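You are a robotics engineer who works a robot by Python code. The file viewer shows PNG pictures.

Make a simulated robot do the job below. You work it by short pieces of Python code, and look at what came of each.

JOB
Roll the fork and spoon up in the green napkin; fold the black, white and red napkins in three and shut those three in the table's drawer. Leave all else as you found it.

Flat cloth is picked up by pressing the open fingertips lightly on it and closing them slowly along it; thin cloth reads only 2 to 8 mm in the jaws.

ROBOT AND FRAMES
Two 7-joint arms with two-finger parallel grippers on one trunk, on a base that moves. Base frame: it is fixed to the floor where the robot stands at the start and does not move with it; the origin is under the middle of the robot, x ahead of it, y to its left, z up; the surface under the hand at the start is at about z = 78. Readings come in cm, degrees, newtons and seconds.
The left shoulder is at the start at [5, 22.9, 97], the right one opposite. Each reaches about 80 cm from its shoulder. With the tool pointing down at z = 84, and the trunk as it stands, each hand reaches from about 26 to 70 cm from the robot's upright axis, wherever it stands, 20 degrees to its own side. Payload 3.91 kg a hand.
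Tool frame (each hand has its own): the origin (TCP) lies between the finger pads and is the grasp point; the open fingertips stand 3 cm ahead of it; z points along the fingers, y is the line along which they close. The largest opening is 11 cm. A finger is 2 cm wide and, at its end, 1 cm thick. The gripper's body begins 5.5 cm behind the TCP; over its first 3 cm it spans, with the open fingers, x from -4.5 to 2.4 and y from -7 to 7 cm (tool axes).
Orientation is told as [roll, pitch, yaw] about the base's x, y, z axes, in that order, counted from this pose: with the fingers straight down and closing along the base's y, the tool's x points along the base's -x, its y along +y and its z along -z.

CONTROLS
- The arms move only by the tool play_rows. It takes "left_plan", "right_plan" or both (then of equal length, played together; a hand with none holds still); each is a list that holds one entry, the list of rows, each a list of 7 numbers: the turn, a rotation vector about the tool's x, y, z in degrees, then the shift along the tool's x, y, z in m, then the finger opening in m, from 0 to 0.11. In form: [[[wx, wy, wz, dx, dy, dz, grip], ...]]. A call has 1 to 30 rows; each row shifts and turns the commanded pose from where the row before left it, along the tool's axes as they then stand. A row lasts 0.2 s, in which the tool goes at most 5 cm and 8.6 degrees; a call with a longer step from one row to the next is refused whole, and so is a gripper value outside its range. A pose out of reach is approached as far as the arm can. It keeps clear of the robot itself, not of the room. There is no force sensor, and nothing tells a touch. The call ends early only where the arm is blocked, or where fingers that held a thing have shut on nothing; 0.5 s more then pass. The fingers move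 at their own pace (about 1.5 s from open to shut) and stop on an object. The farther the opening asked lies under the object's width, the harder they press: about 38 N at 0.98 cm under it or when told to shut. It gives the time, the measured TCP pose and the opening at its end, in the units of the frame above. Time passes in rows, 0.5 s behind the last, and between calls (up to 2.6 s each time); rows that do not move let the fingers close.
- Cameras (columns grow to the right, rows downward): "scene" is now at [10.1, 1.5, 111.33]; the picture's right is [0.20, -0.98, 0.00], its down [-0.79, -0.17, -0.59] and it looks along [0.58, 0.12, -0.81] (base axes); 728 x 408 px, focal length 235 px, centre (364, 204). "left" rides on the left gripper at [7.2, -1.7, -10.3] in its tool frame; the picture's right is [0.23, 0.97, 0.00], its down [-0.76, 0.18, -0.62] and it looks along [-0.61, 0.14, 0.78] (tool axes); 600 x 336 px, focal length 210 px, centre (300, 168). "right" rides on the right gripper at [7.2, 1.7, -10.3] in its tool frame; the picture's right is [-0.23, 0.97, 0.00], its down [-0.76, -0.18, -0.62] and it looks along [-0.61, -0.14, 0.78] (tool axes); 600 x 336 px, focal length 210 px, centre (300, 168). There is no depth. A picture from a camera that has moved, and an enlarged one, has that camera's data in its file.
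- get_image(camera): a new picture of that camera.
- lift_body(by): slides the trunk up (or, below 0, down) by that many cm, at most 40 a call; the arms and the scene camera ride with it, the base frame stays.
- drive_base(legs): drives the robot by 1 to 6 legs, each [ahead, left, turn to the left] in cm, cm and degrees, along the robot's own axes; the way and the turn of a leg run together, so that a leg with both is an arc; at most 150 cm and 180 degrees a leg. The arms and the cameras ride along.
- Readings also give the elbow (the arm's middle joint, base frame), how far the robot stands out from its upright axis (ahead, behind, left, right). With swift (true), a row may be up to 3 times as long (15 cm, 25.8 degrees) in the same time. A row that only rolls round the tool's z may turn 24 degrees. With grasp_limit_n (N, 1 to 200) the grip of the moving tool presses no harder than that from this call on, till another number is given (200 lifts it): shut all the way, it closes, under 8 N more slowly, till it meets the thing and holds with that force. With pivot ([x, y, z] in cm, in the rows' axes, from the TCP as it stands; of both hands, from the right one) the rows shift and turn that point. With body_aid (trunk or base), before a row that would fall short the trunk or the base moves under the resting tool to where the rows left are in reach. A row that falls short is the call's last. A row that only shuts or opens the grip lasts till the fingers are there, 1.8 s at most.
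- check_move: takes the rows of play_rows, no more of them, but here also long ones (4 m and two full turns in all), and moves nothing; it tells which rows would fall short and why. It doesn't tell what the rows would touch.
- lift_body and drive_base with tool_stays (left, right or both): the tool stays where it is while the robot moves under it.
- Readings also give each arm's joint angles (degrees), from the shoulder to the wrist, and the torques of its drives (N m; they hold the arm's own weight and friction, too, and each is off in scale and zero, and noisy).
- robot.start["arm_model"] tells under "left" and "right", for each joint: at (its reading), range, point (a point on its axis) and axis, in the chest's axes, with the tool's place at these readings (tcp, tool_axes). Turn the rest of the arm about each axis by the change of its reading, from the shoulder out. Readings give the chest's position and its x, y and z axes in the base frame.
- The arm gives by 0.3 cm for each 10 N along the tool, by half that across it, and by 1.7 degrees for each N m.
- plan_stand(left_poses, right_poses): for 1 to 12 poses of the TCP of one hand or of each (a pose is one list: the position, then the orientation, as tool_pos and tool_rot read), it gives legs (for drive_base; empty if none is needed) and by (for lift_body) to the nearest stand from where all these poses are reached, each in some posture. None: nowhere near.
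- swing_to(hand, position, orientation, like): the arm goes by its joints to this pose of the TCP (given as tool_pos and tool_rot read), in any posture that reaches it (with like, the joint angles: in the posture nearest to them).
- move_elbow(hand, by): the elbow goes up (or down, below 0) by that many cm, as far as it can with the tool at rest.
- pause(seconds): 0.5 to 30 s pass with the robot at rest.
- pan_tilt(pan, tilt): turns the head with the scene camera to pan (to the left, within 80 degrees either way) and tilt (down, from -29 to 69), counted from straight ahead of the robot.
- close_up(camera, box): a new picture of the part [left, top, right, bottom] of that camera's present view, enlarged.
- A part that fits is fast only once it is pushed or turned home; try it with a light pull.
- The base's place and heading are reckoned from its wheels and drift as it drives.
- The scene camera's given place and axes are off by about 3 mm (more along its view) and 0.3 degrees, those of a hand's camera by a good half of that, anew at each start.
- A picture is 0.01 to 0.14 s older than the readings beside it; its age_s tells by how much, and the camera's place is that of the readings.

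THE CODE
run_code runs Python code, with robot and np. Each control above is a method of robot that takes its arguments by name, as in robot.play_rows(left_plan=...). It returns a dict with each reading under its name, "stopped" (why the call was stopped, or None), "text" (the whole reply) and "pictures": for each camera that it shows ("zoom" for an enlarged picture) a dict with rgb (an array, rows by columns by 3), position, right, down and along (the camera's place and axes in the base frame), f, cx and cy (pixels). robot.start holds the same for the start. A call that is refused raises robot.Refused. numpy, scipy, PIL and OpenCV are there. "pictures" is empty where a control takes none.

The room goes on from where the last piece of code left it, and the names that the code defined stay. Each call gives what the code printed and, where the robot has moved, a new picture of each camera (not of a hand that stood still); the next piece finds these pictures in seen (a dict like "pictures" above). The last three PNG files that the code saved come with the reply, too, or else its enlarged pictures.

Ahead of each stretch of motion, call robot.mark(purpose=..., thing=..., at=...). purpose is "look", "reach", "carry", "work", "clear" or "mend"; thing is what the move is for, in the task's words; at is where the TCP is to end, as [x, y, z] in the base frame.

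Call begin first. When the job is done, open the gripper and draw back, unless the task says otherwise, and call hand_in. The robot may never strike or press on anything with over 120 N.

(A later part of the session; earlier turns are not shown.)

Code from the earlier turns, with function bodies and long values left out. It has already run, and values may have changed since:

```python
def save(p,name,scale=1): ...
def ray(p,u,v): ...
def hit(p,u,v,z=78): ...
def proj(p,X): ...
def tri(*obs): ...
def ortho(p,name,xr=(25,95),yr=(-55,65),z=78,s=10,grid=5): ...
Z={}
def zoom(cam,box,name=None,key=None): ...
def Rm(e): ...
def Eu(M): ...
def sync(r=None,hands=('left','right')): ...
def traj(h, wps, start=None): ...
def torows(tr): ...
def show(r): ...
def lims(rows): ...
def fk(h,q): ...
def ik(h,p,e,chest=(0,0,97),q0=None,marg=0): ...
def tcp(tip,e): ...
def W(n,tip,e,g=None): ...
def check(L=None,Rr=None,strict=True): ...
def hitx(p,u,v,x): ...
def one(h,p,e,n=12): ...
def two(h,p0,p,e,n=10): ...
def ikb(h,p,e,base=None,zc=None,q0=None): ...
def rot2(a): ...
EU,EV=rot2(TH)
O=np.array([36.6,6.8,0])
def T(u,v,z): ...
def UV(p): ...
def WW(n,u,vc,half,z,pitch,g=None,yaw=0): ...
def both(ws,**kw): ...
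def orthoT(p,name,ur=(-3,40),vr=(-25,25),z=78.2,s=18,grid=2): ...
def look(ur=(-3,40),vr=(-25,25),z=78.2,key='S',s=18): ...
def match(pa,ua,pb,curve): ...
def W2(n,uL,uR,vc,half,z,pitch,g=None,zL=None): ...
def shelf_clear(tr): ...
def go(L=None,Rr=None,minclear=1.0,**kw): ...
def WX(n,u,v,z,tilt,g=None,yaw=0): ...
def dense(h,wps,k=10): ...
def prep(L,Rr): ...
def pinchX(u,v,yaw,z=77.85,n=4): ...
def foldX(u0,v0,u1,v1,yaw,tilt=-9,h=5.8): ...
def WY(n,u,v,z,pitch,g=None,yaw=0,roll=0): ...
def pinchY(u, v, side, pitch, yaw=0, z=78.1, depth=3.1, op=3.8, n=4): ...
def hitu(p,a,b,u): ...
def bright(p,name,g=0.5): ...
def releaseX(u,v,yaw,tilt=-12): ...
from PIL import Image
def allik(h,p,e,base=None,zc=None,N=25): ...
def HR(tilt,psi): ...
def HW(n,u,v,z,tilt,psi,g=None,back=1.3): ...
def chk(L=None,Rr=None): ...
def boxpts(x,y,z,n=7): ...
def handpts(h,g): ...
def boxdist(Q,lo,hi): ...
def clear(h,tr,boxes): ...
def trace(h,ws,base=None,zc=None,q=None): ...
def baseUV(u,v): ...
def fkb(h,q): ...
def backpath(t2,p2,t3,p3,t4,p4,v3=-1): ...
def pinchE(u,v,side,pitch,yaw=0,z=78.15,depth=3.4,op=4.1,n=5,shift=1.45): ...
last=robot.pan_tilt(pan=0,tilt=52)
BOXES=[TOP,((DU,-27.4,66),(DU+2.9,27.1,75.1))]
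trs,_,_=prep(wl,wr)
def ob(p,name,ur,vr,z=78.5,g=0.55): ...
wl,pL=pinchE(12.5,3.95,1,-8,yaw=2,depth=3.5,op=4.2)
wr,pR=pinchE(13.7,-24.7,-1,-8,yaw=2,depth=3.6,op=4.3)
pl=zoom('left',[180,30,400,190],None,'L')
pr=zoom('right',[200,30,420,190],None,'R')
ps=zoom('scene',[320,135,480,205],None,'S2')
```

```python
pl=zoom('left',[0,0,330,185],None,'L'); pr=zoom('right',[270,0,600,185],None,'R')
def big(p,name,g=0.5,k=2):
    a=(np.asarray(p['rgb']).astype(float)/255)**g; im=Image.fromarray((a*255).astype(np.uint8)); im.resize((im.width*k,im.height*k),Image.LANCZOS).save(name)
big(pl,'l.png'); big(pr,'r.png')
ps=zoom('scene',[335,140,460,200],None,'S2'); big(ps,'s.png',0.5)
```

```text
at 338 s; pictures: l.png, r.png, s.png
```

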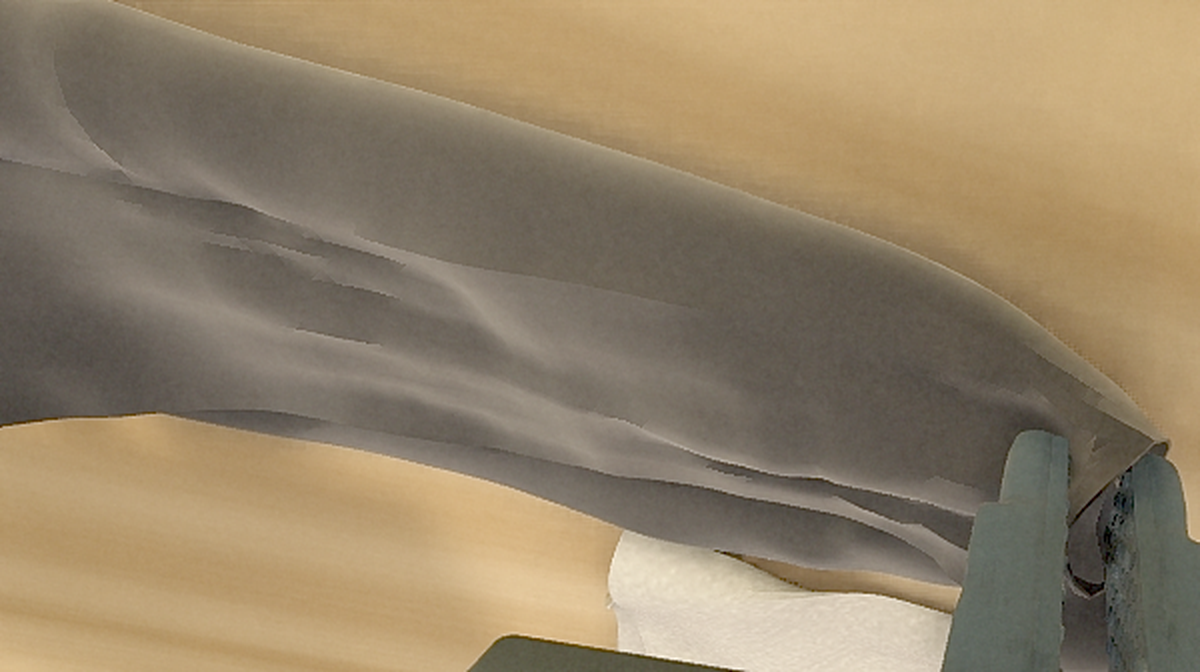

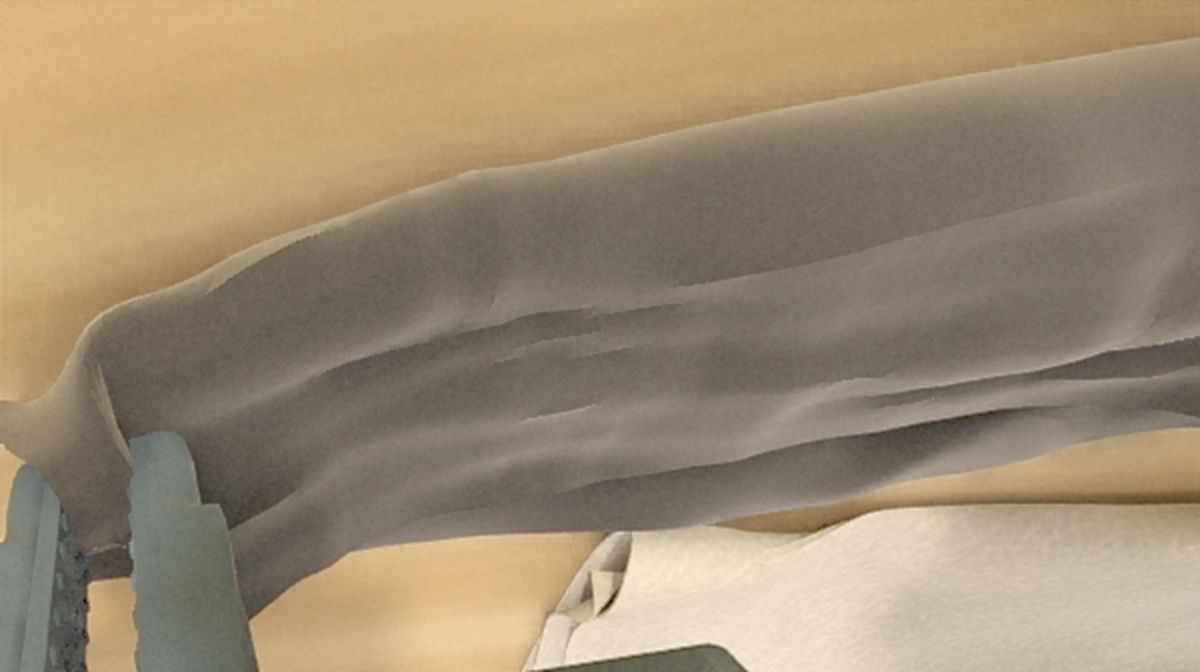

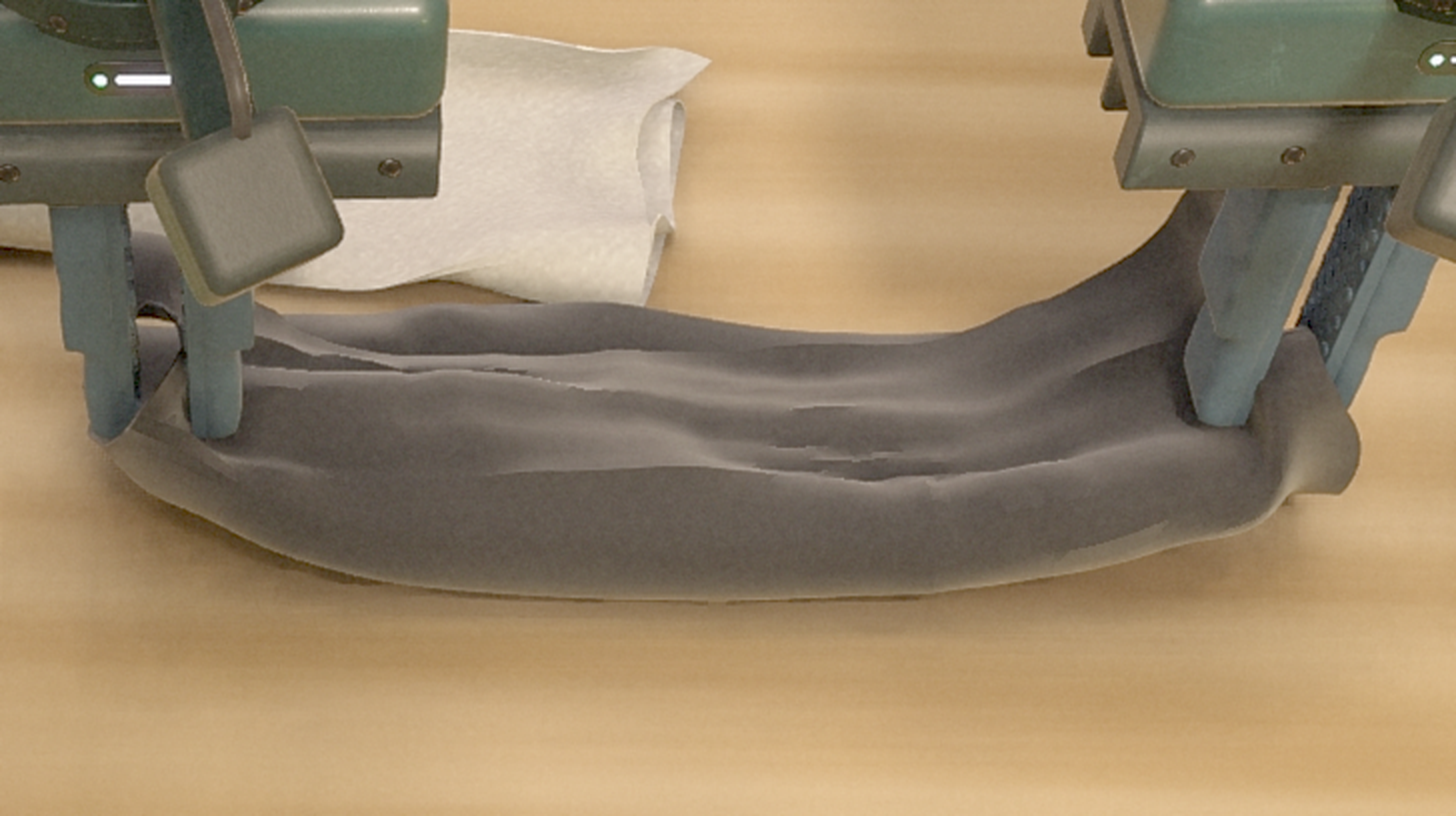

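```python
print(UV(last['left_tool_pos']),UV(last['right_tool_pos']))
hs=(23.33+1.0)/2
go([WY(5,8.0,-8.5+hs,83.0,-5,None,1,0)],[WY(5,8.4,-8.5-hs,83.0,-5,None,1,0)])
print(last['left_joint torques'],last['right_joint torques'])
pl=zoom('left',[0,0,330,185],None,'L'); pr=zoom('right',[270,0,600,185],None,'R')
big(pl,'l.png'); big(pr,'r.png')
ps=zoom('scene',[325,145,455,210],None,'S2'); big(ps,'s.png',0.5)
```

```text
[10.8  1.5 85.5] [ 11.6 -21.7  85.5]
t 339.6 stopped None
  left [44.2, 10.59, 86.02] [0.0, -5.0, 3.3] w 1.01 | cmd [44.19 10.77 85.99] [ 0.  -5.   3.3] | q [97.0, 17.9, -108.1, 84.8, 93.6, -72.8, 66.5]
  right [45.61, -13.62, 86.05] [0.0, -5.0, 3.3] w 1.07 | cmd [ 45.56 -13.53  85.99] [ 0.  -5.   3.3] | q [84.5, 40.8, -90.5, 93.4, -98.4, 83.1, -127.3]
[10.71, 1.27, 4.58, -1.26, -0.48, -0.17, 0.17] [13.26, 0.63, 7.14, -2.31, -0.17, 0.33, 0.14]
at 340 s; pictures: scene, right, left, l.png, r.png, s.png
```

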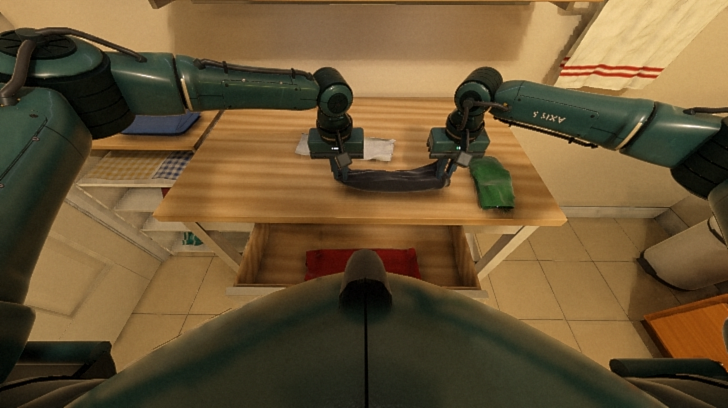

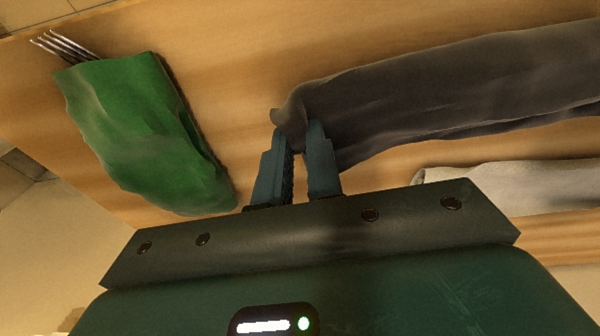

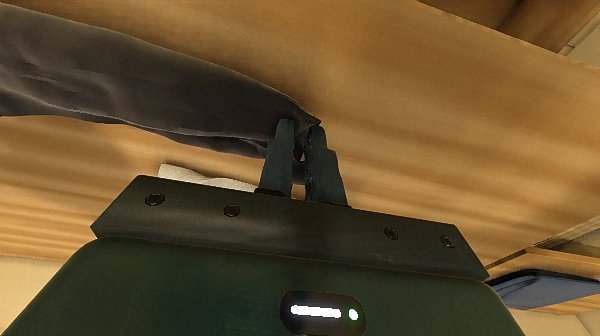

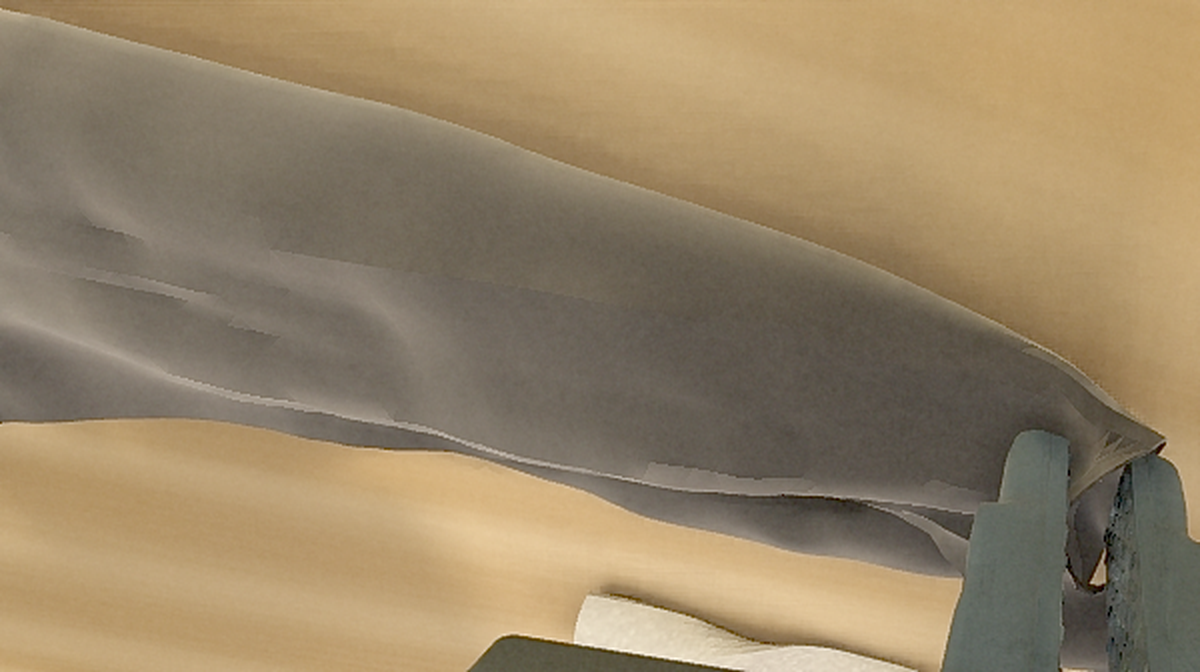

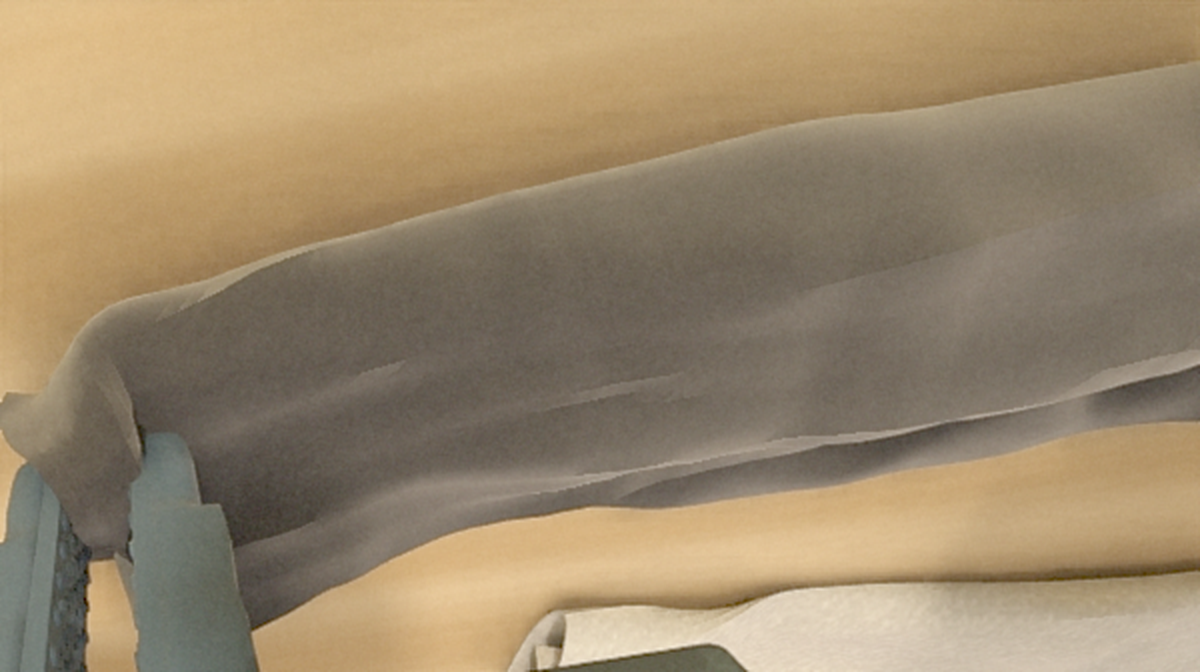

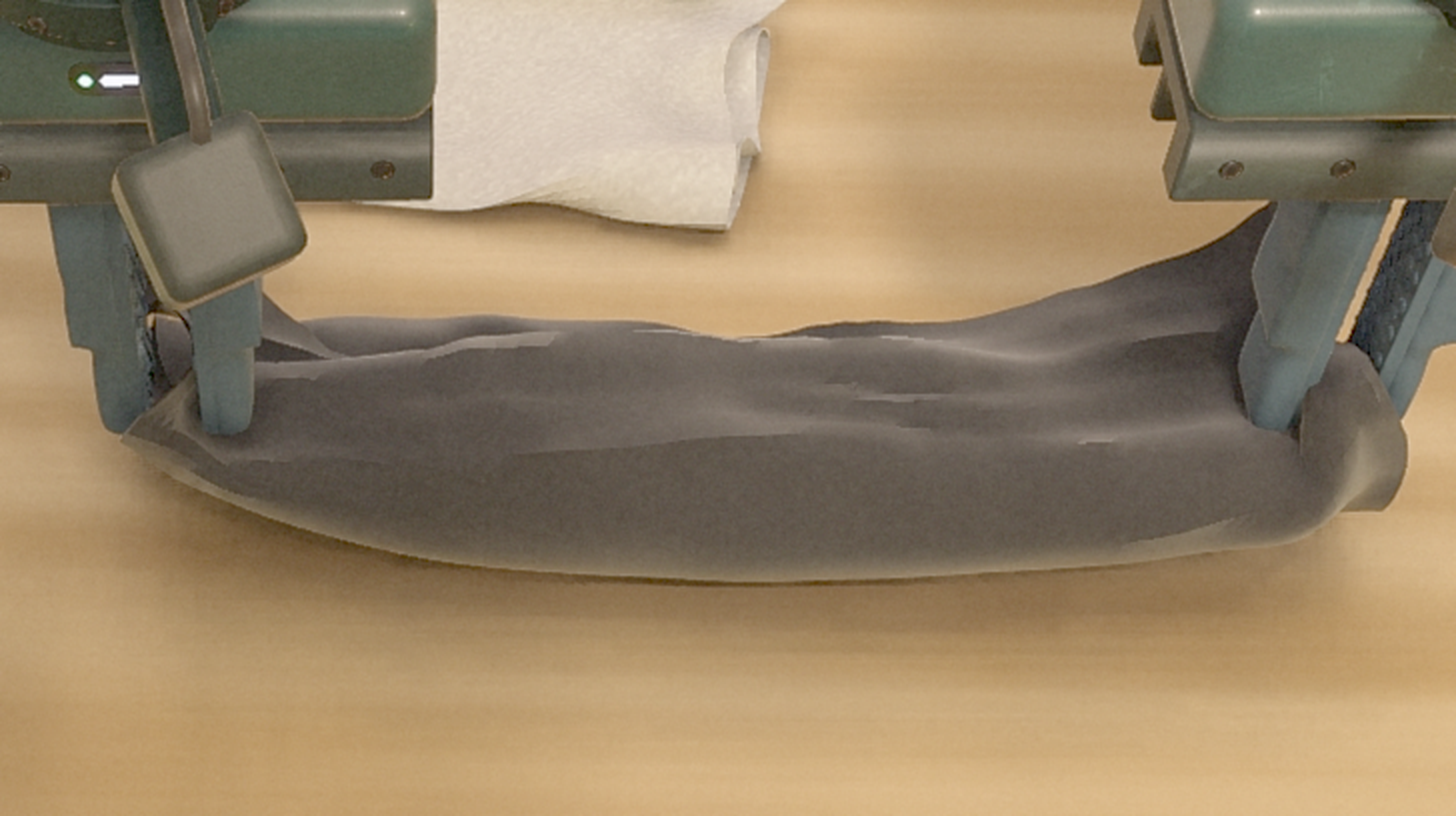

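```python
S2=Z['S2'];L_=Z['L'];R_=Z['R']
for z in (78.5,79.5,80.5,81.5,82.5):
    print(z,'near S',UV(hit(S2,760/2,581/2,z)),'near R',UV(hit(R_,800/2,124/2,z)),'near L',UV(hit(L_,380/2,103/2,z)),'| far S',UV(hit(S2,740/2,337/2,z)),'far R',UV(hit(R_,850/2,480/2,z)),'far L',UV(hit(L_,300/2,435/2,z)))
print(UV(S2['position']),UV(R_['position']),UV(L_['position']))
```

```text
78.5 near S [ 6.7 -9.2 78.5] near R [ 6.2 -6.2 78.5] near L [  6.1 -11.2  78.5] | far S [14.6 -9.2 78.5] far R [15.8 -1.4 78.5] far L [ 15.  -16.1  78.5]
79.5 near S [ 5.8 -9.  79.5] near R [ 5.8 -7.  79.5] near L [  5.8 -10.4  79.5] | far S [13.6 -9.1 79.5] far R [14.9 -2.4 79.5] far L [ 14.1 -15.1  79.5]
80.5 near S [ 5.  -8.9 80.5] near R [ 5.5 -7.7 80.5] near L [ 5.4 -9.7 80.5] | far S [12.6 -8.9 80.5] far R [14.  -3.4 80.5] far L [ 13.2 -14.   80.5]
81.5 near S [ 4.1 -8.7 81.5] near R [ 5.1 -8.5 81.5] near L [ 5.  -8.9 81.5] | far S [11.5 -8.8 81.5] far R [13.1 -4.5 81.5] far L [ 12.3 -13.   81.5]
82.5 near S [ 3.2 -8.6 82.5] near R [ 4.8 -9.2 82.5] near L [ 4.7 -8.2 82.5] | far S [10.5 -8.6 82.5] far R [12.2 -5.5 82.5] far L [ 11.5 -12.   82.5]
[-32.6  -2.1 124.1] [  0.  -19.2  95.7] [-0.2  1.8 95.7]
at 340 s; pictures: none, as the robot has not moved
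```

```python
vc=-1.2
ws=[WW(7,-6.0,vc-1.5,hs,83.5,-3),WW(5,-7.6,vc,hs,77.0,-3)]
trs,_,_=prep([w[0] for w in ws],[w[1] for w in ws]); print([clear(h,trs[h],BOXES).min(0) for h in trs])
both(ws)
pl=zoom('left',[0,0,330,185],None,'L'); pr=zoom('right',[270,0,600,185],None,'R')
big(pl,'l.png'); big(pr,'r.png')
ps=zoom('scene',[290,205,440,285],None,'S2'); big(ps,'s.png',0.5)
```

```text
[array([4.8, 7. ]), array([4.8, 7. ])]
t 342.6 stopped None
  left [28.35, 17.39, 80.01] [-0.1, -3.1, 2.3] w 1.01 | cmd [28.41 17.44 80.  ] [ 0.  -3.   2.3] | q [96.3, 36.7, -119.0, 122.8, 76.7, -65.9, 87.8]
  right [29.32, -6.92, 79.96] [0.0, -3.1, 2.3] w 1.07 | cmd [29.39 -6.87 80.  ] [ 0.  -3.   2.3] | q [76.7, 39.0, -97.4, 122.2, -110.3, 82.1, -94.1]
at 343 s; pictures: scene, right, left, l.png, r.png, s.png
```

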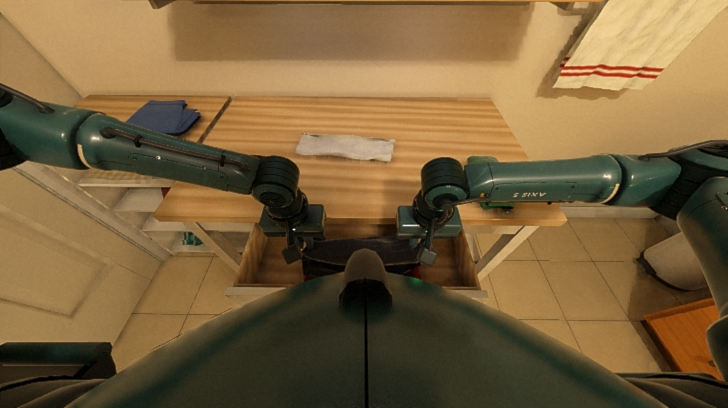

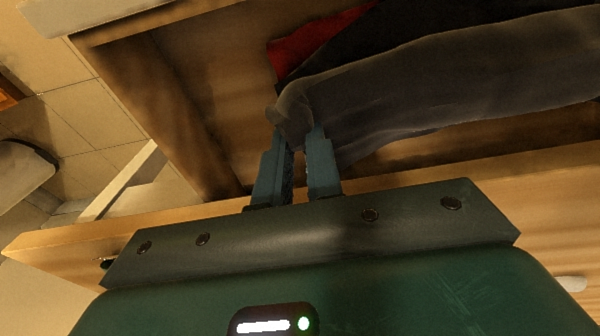

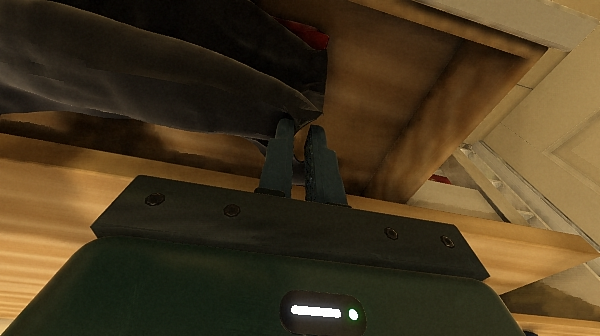

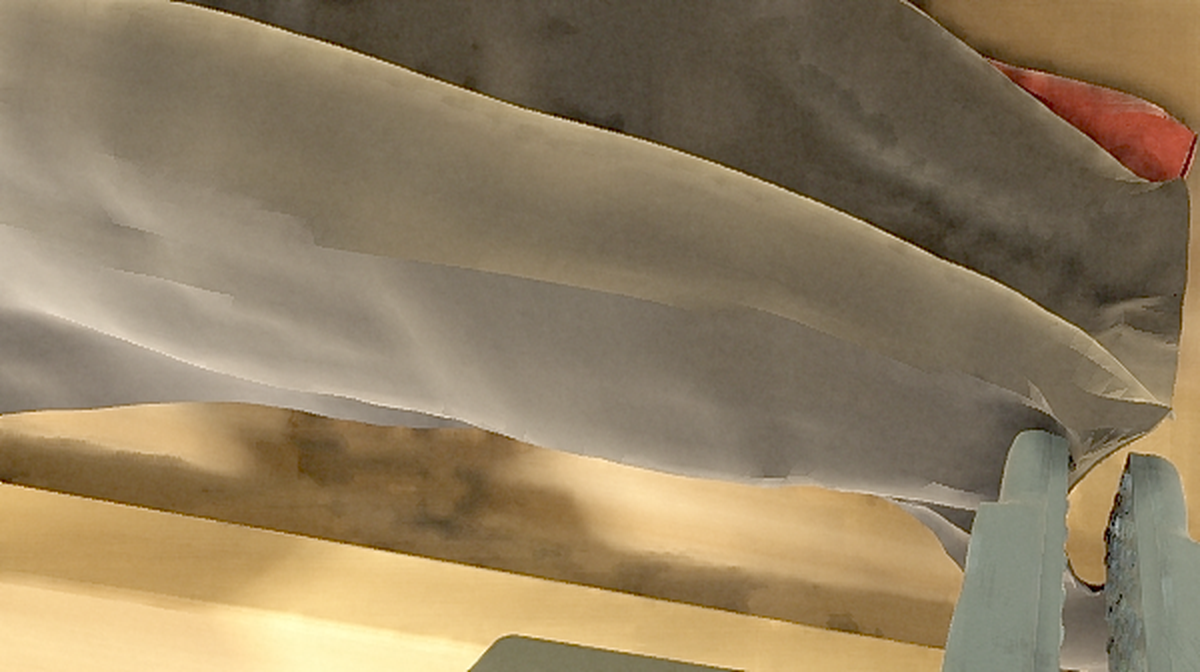

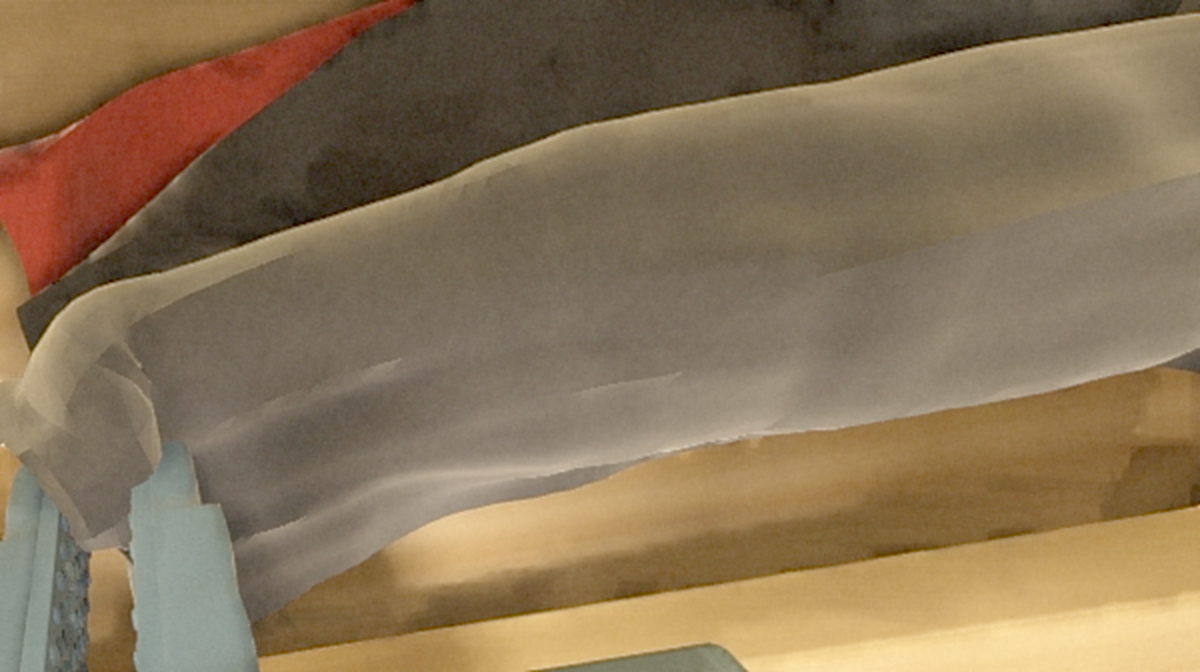

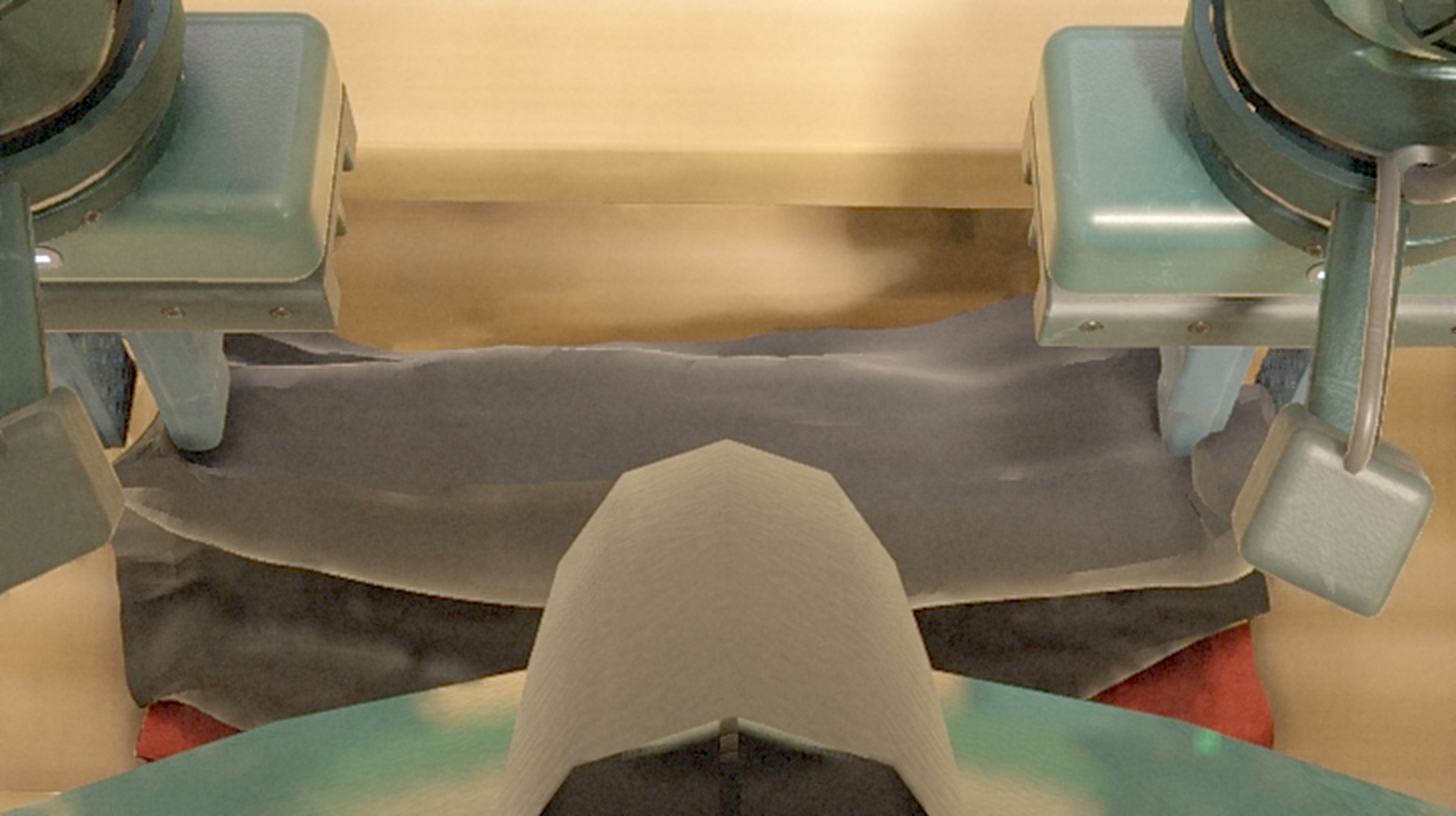

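```python
S2=Z['S2'];L_=Z['L'];R_=Z['R']
a,e=tri((L_,1188/2,182/2),(S2,137/2,705/2)); print('low corner L',UV(a),e)
a,e=tri((R_,20/2,310/2),(S2,1268/2,610/2)); print('low corner R',UV(a),e)
a,e=tri((L_,1168/2,410/2),(S2,120/2,490/2)); print('fold corner L',UV(a),e)
a,e=tri((L_,1195/2,135/2),(S2,138/2,758/2)); print('red corner L',UV(a),e)
big(zoom('left',[220,60,380,200]),'l.png'); big(zoom('right',[220,60,380,200]),'r.png')
big(zoom('scene',[292,232,340,278]),'s.png',0.5,1)
```

```text
low corner L [-11.5  12.4  69.1] [0.03, 0.03]
low corner R [ -9.1 -15.5  69.9] [0.18, 0.18]
fold corner L [-6.5 13.3 70.9] [0.08, 0.08]
red corner L [-12.3  12.5  67.7] [0.07, 0.07]
at 343 s; pictures: l.png, r.png, s.png
```

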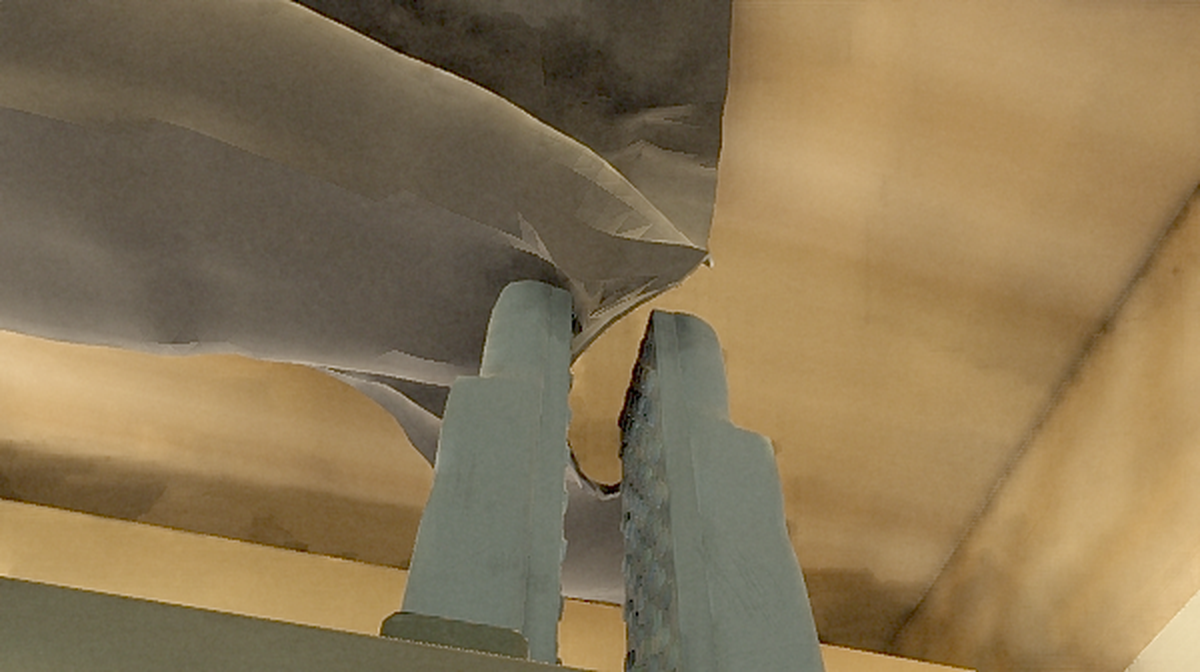

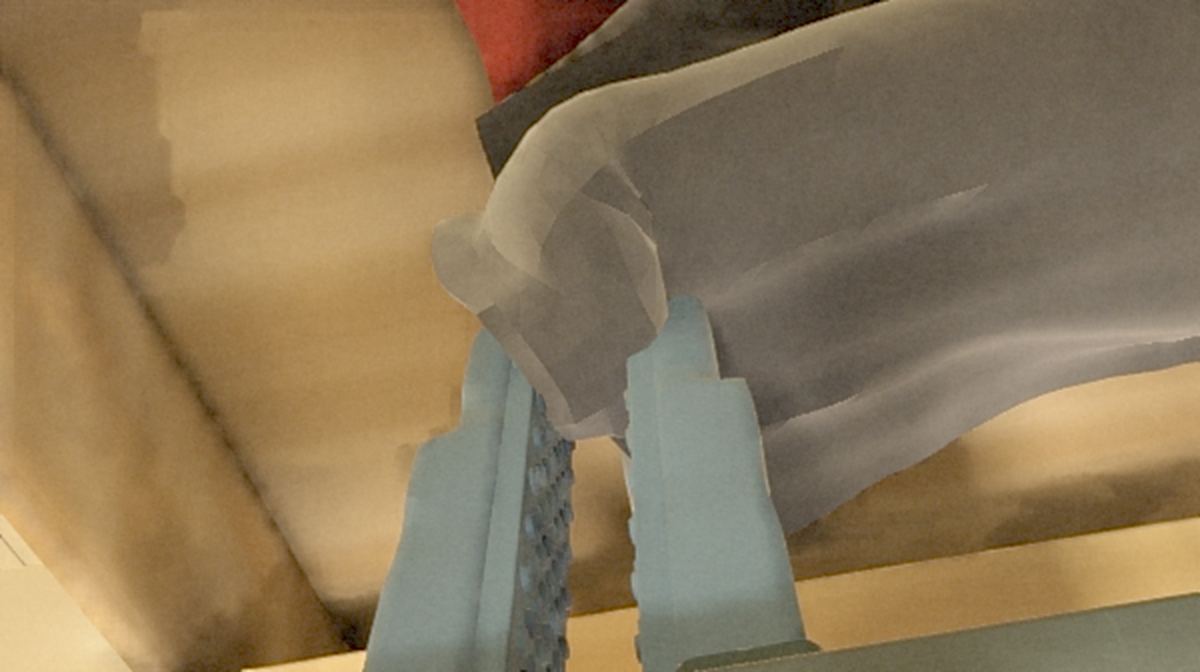

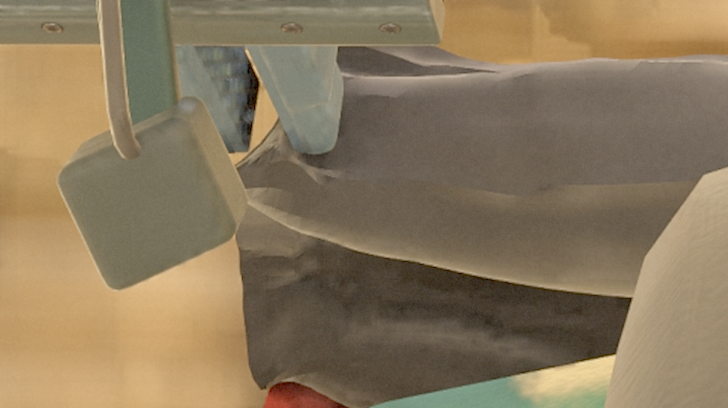

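```python
hs=12.05
ws=[WW(5,-7.8,vc,hs,88,-6),WW(8,-6.5,vc,hs,103.5,-20)]
robot.mark(purpose='mend',thing='black napkin',at=list(ws[-1][0][1]))
both(ws)
big(zoom('scene',[270,90,460,290],None,'S2'),'s.png',0.5,1)
```

```text
t 346.1 stopped None
  left [28.63, 17.26, 106.32] [0.1, -20.2, 2.3] w 1.01 | cmd [ 28.64  17.34 106.32] [  0.  -20.    2.3] | q [128.3, 42.5, -97.5, 129.0, 103.4, -85.4, 84.6]
  right [29.57, -6.8, 106.34] [0.0, -20.1, 2.2] w 1.07 | cmd [ 29.61  -6.74 106.32] [  0.  -20.    2.3] | q [109.9, 39.0, -78.0, 128.3, -82.7, 99.6, -89.5]
at 346 s; pictures: scene, right, left, s.png
```

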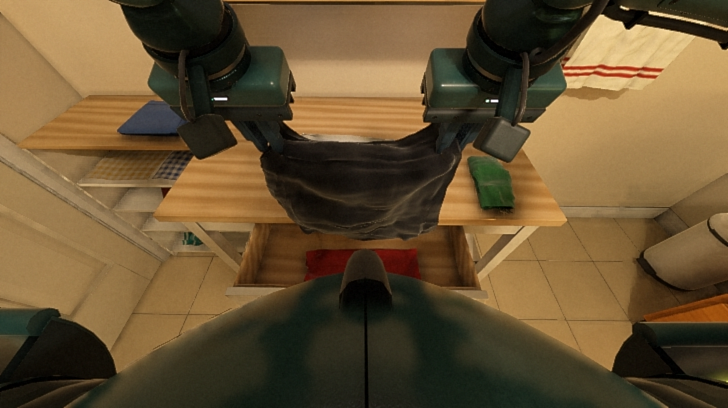

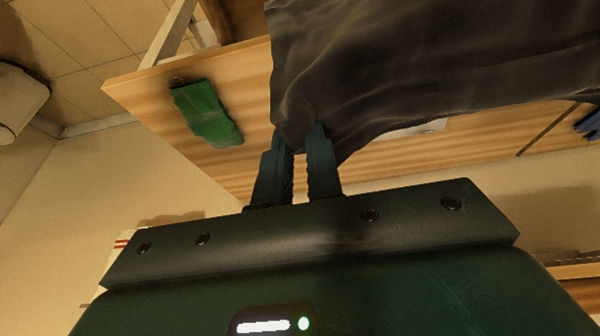

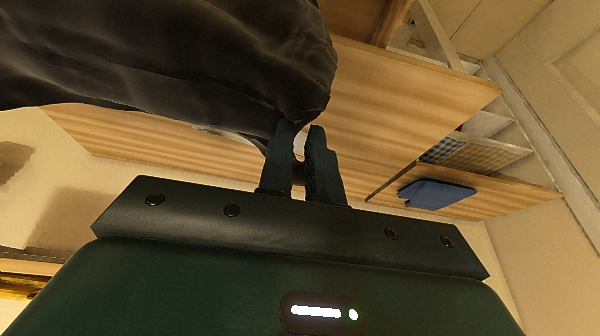

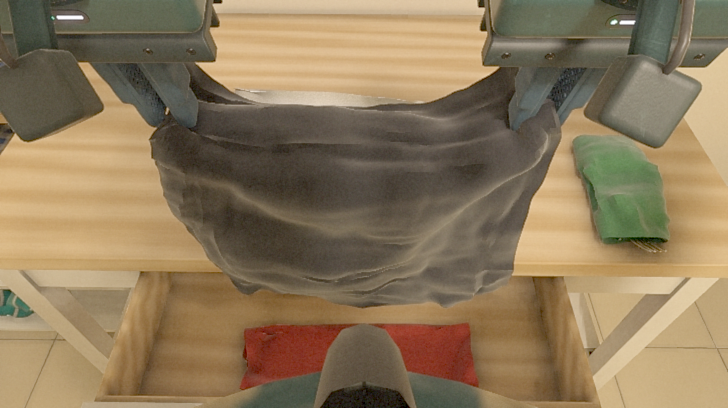

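```python
S2=Z['S2']
def hitU(p,x,y,u):
    o,d=ray(p,x,y); t=(u-(o-O)@EU)/(d@EU); return UV(o+t*d)
for u in (-9,-7,-5): print(u,hitU(S2,245,293,u),hitU(S2,360,307,u),hitU(S2,510,280,u))
big(zoom('scene',[255,130,470,250],None,'S3'),'s.png',0.45,2)
big(zoom('left',[130,0,380,180],None,'L'),'l.png',0.45); big(zoom('right',[230,0,480,180],None,'R'),'r.png',0.45)
```

```text
-9 [-9.   9.3 84.5] [-9.  -1.7 81.9] [ -9.  -15.4  87.1]
-7 [-7.  10.2 81.1] [-7.  -1.7 78.3] [ -7.  -16.5  84. ]
-5 [-5.  11.2 77.7] [-5.  -1.7 74.8] [ -5.  -17.7  80.8]
at 346 s; pictures: s.png, l.png, r.png
```

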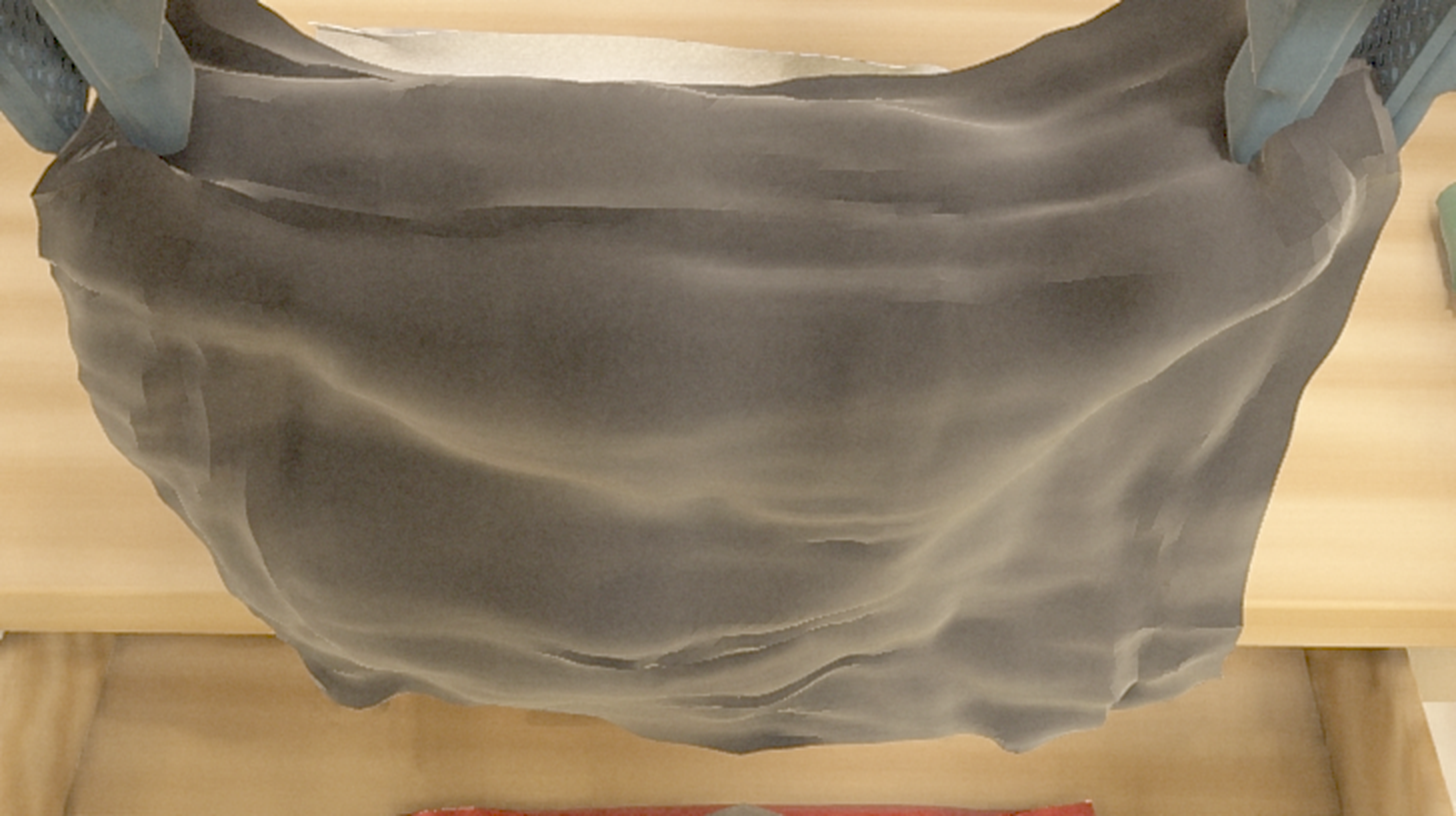

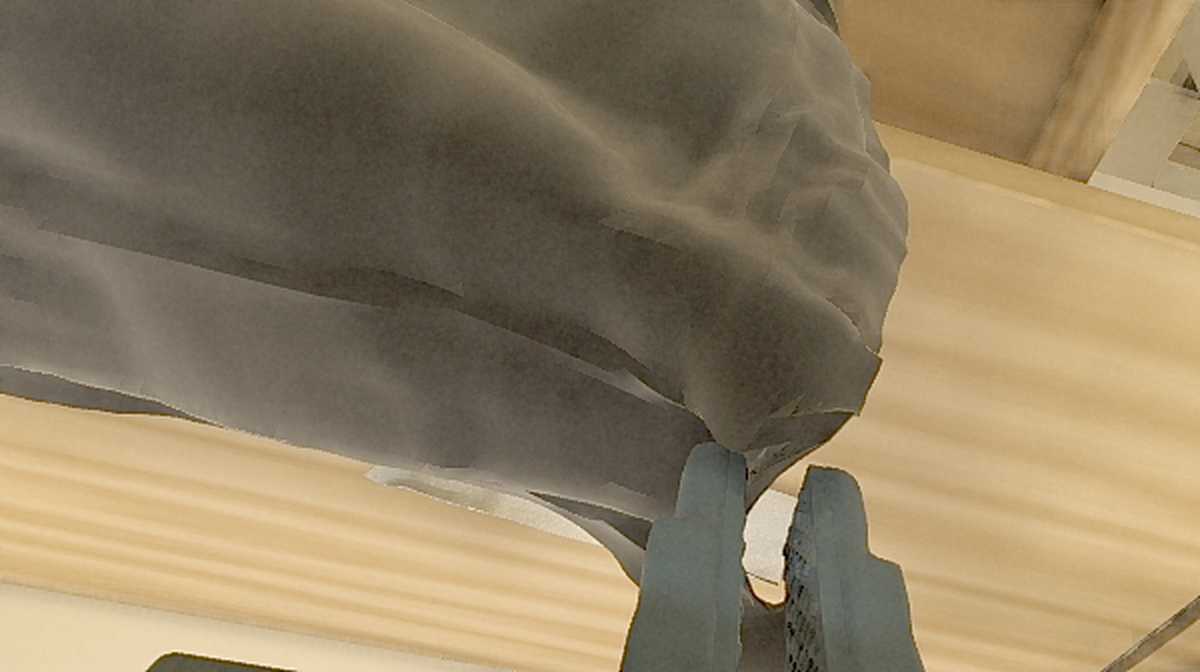

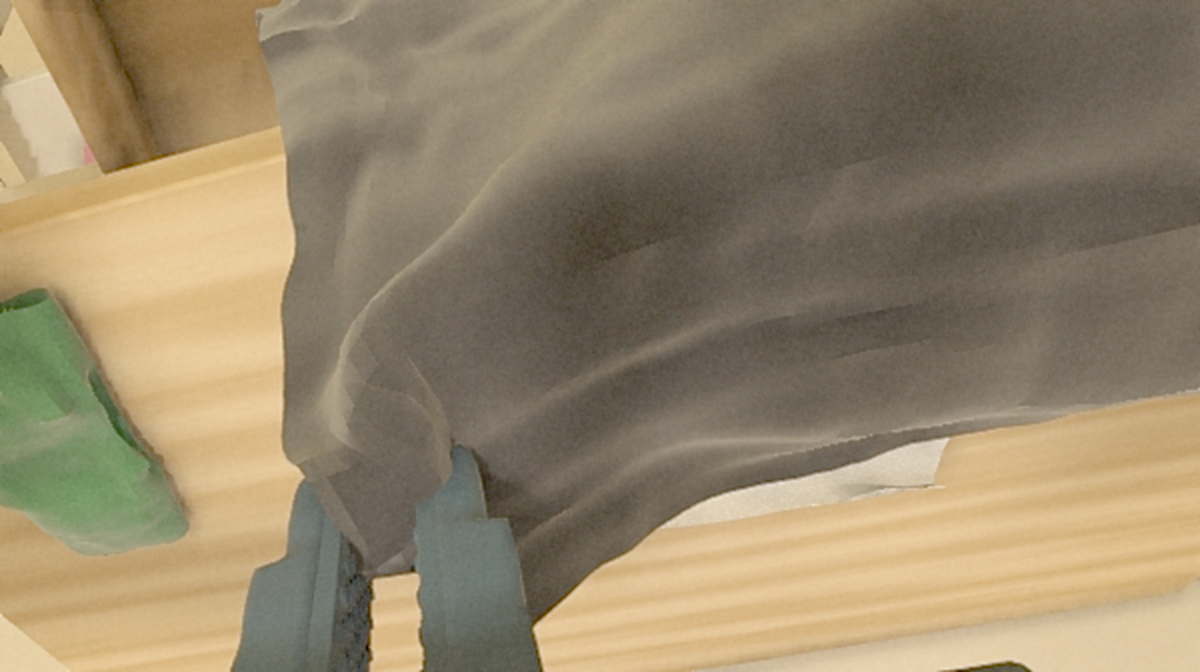

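```python
S3=Z['S3'];R_=Z['R'];L_=Z['L']
a,e=tri((R_,260/2,40/2),(S3,1243/2,628/2)); print('R low',UV(a),e)
a,e=tri((R_,257/2,12/2),(S3,1224/2,676/2)); print('R low2',UV(a),e)
a,e=tri((R_,283/2,452/2),(S3,1400/2,180/2)); print('R up',UV(a),e)
a,e=tri((L_,860/2,413/2),(S3,33/2,195/2)); print('L up',UV(a),e)
a,e=tri((L_,880/2,358/2),(S3,42/2,258/2)); print('L up2',UV(a),e)
big(zoom('scene',[365,195,455,245],None,'S4'),'s.png',0.4,2)
big(zoom('scene',[265,180,365,245],None,'S5'),'a.png',0.4,2)
big(zoom('right',[250,0,600,130],None,'R2'),'r.png',0.4,2)
```

```text
R low [ -9.  -15.3  88.7] [0.08, 0.08]
R low2 [ -8.5 -15.6  85.6] [0.09, 0.09]
R up [ -8.3 -14.9 103.6] [0.0, 0.0]
L up [ -8.7  12.  103.2] [0.02, 0.02]
L up2 [ -8.6  12.4 101.5] [0.03, 0.03]
at 346 s; pictures: s.png, a.png, r.png
```

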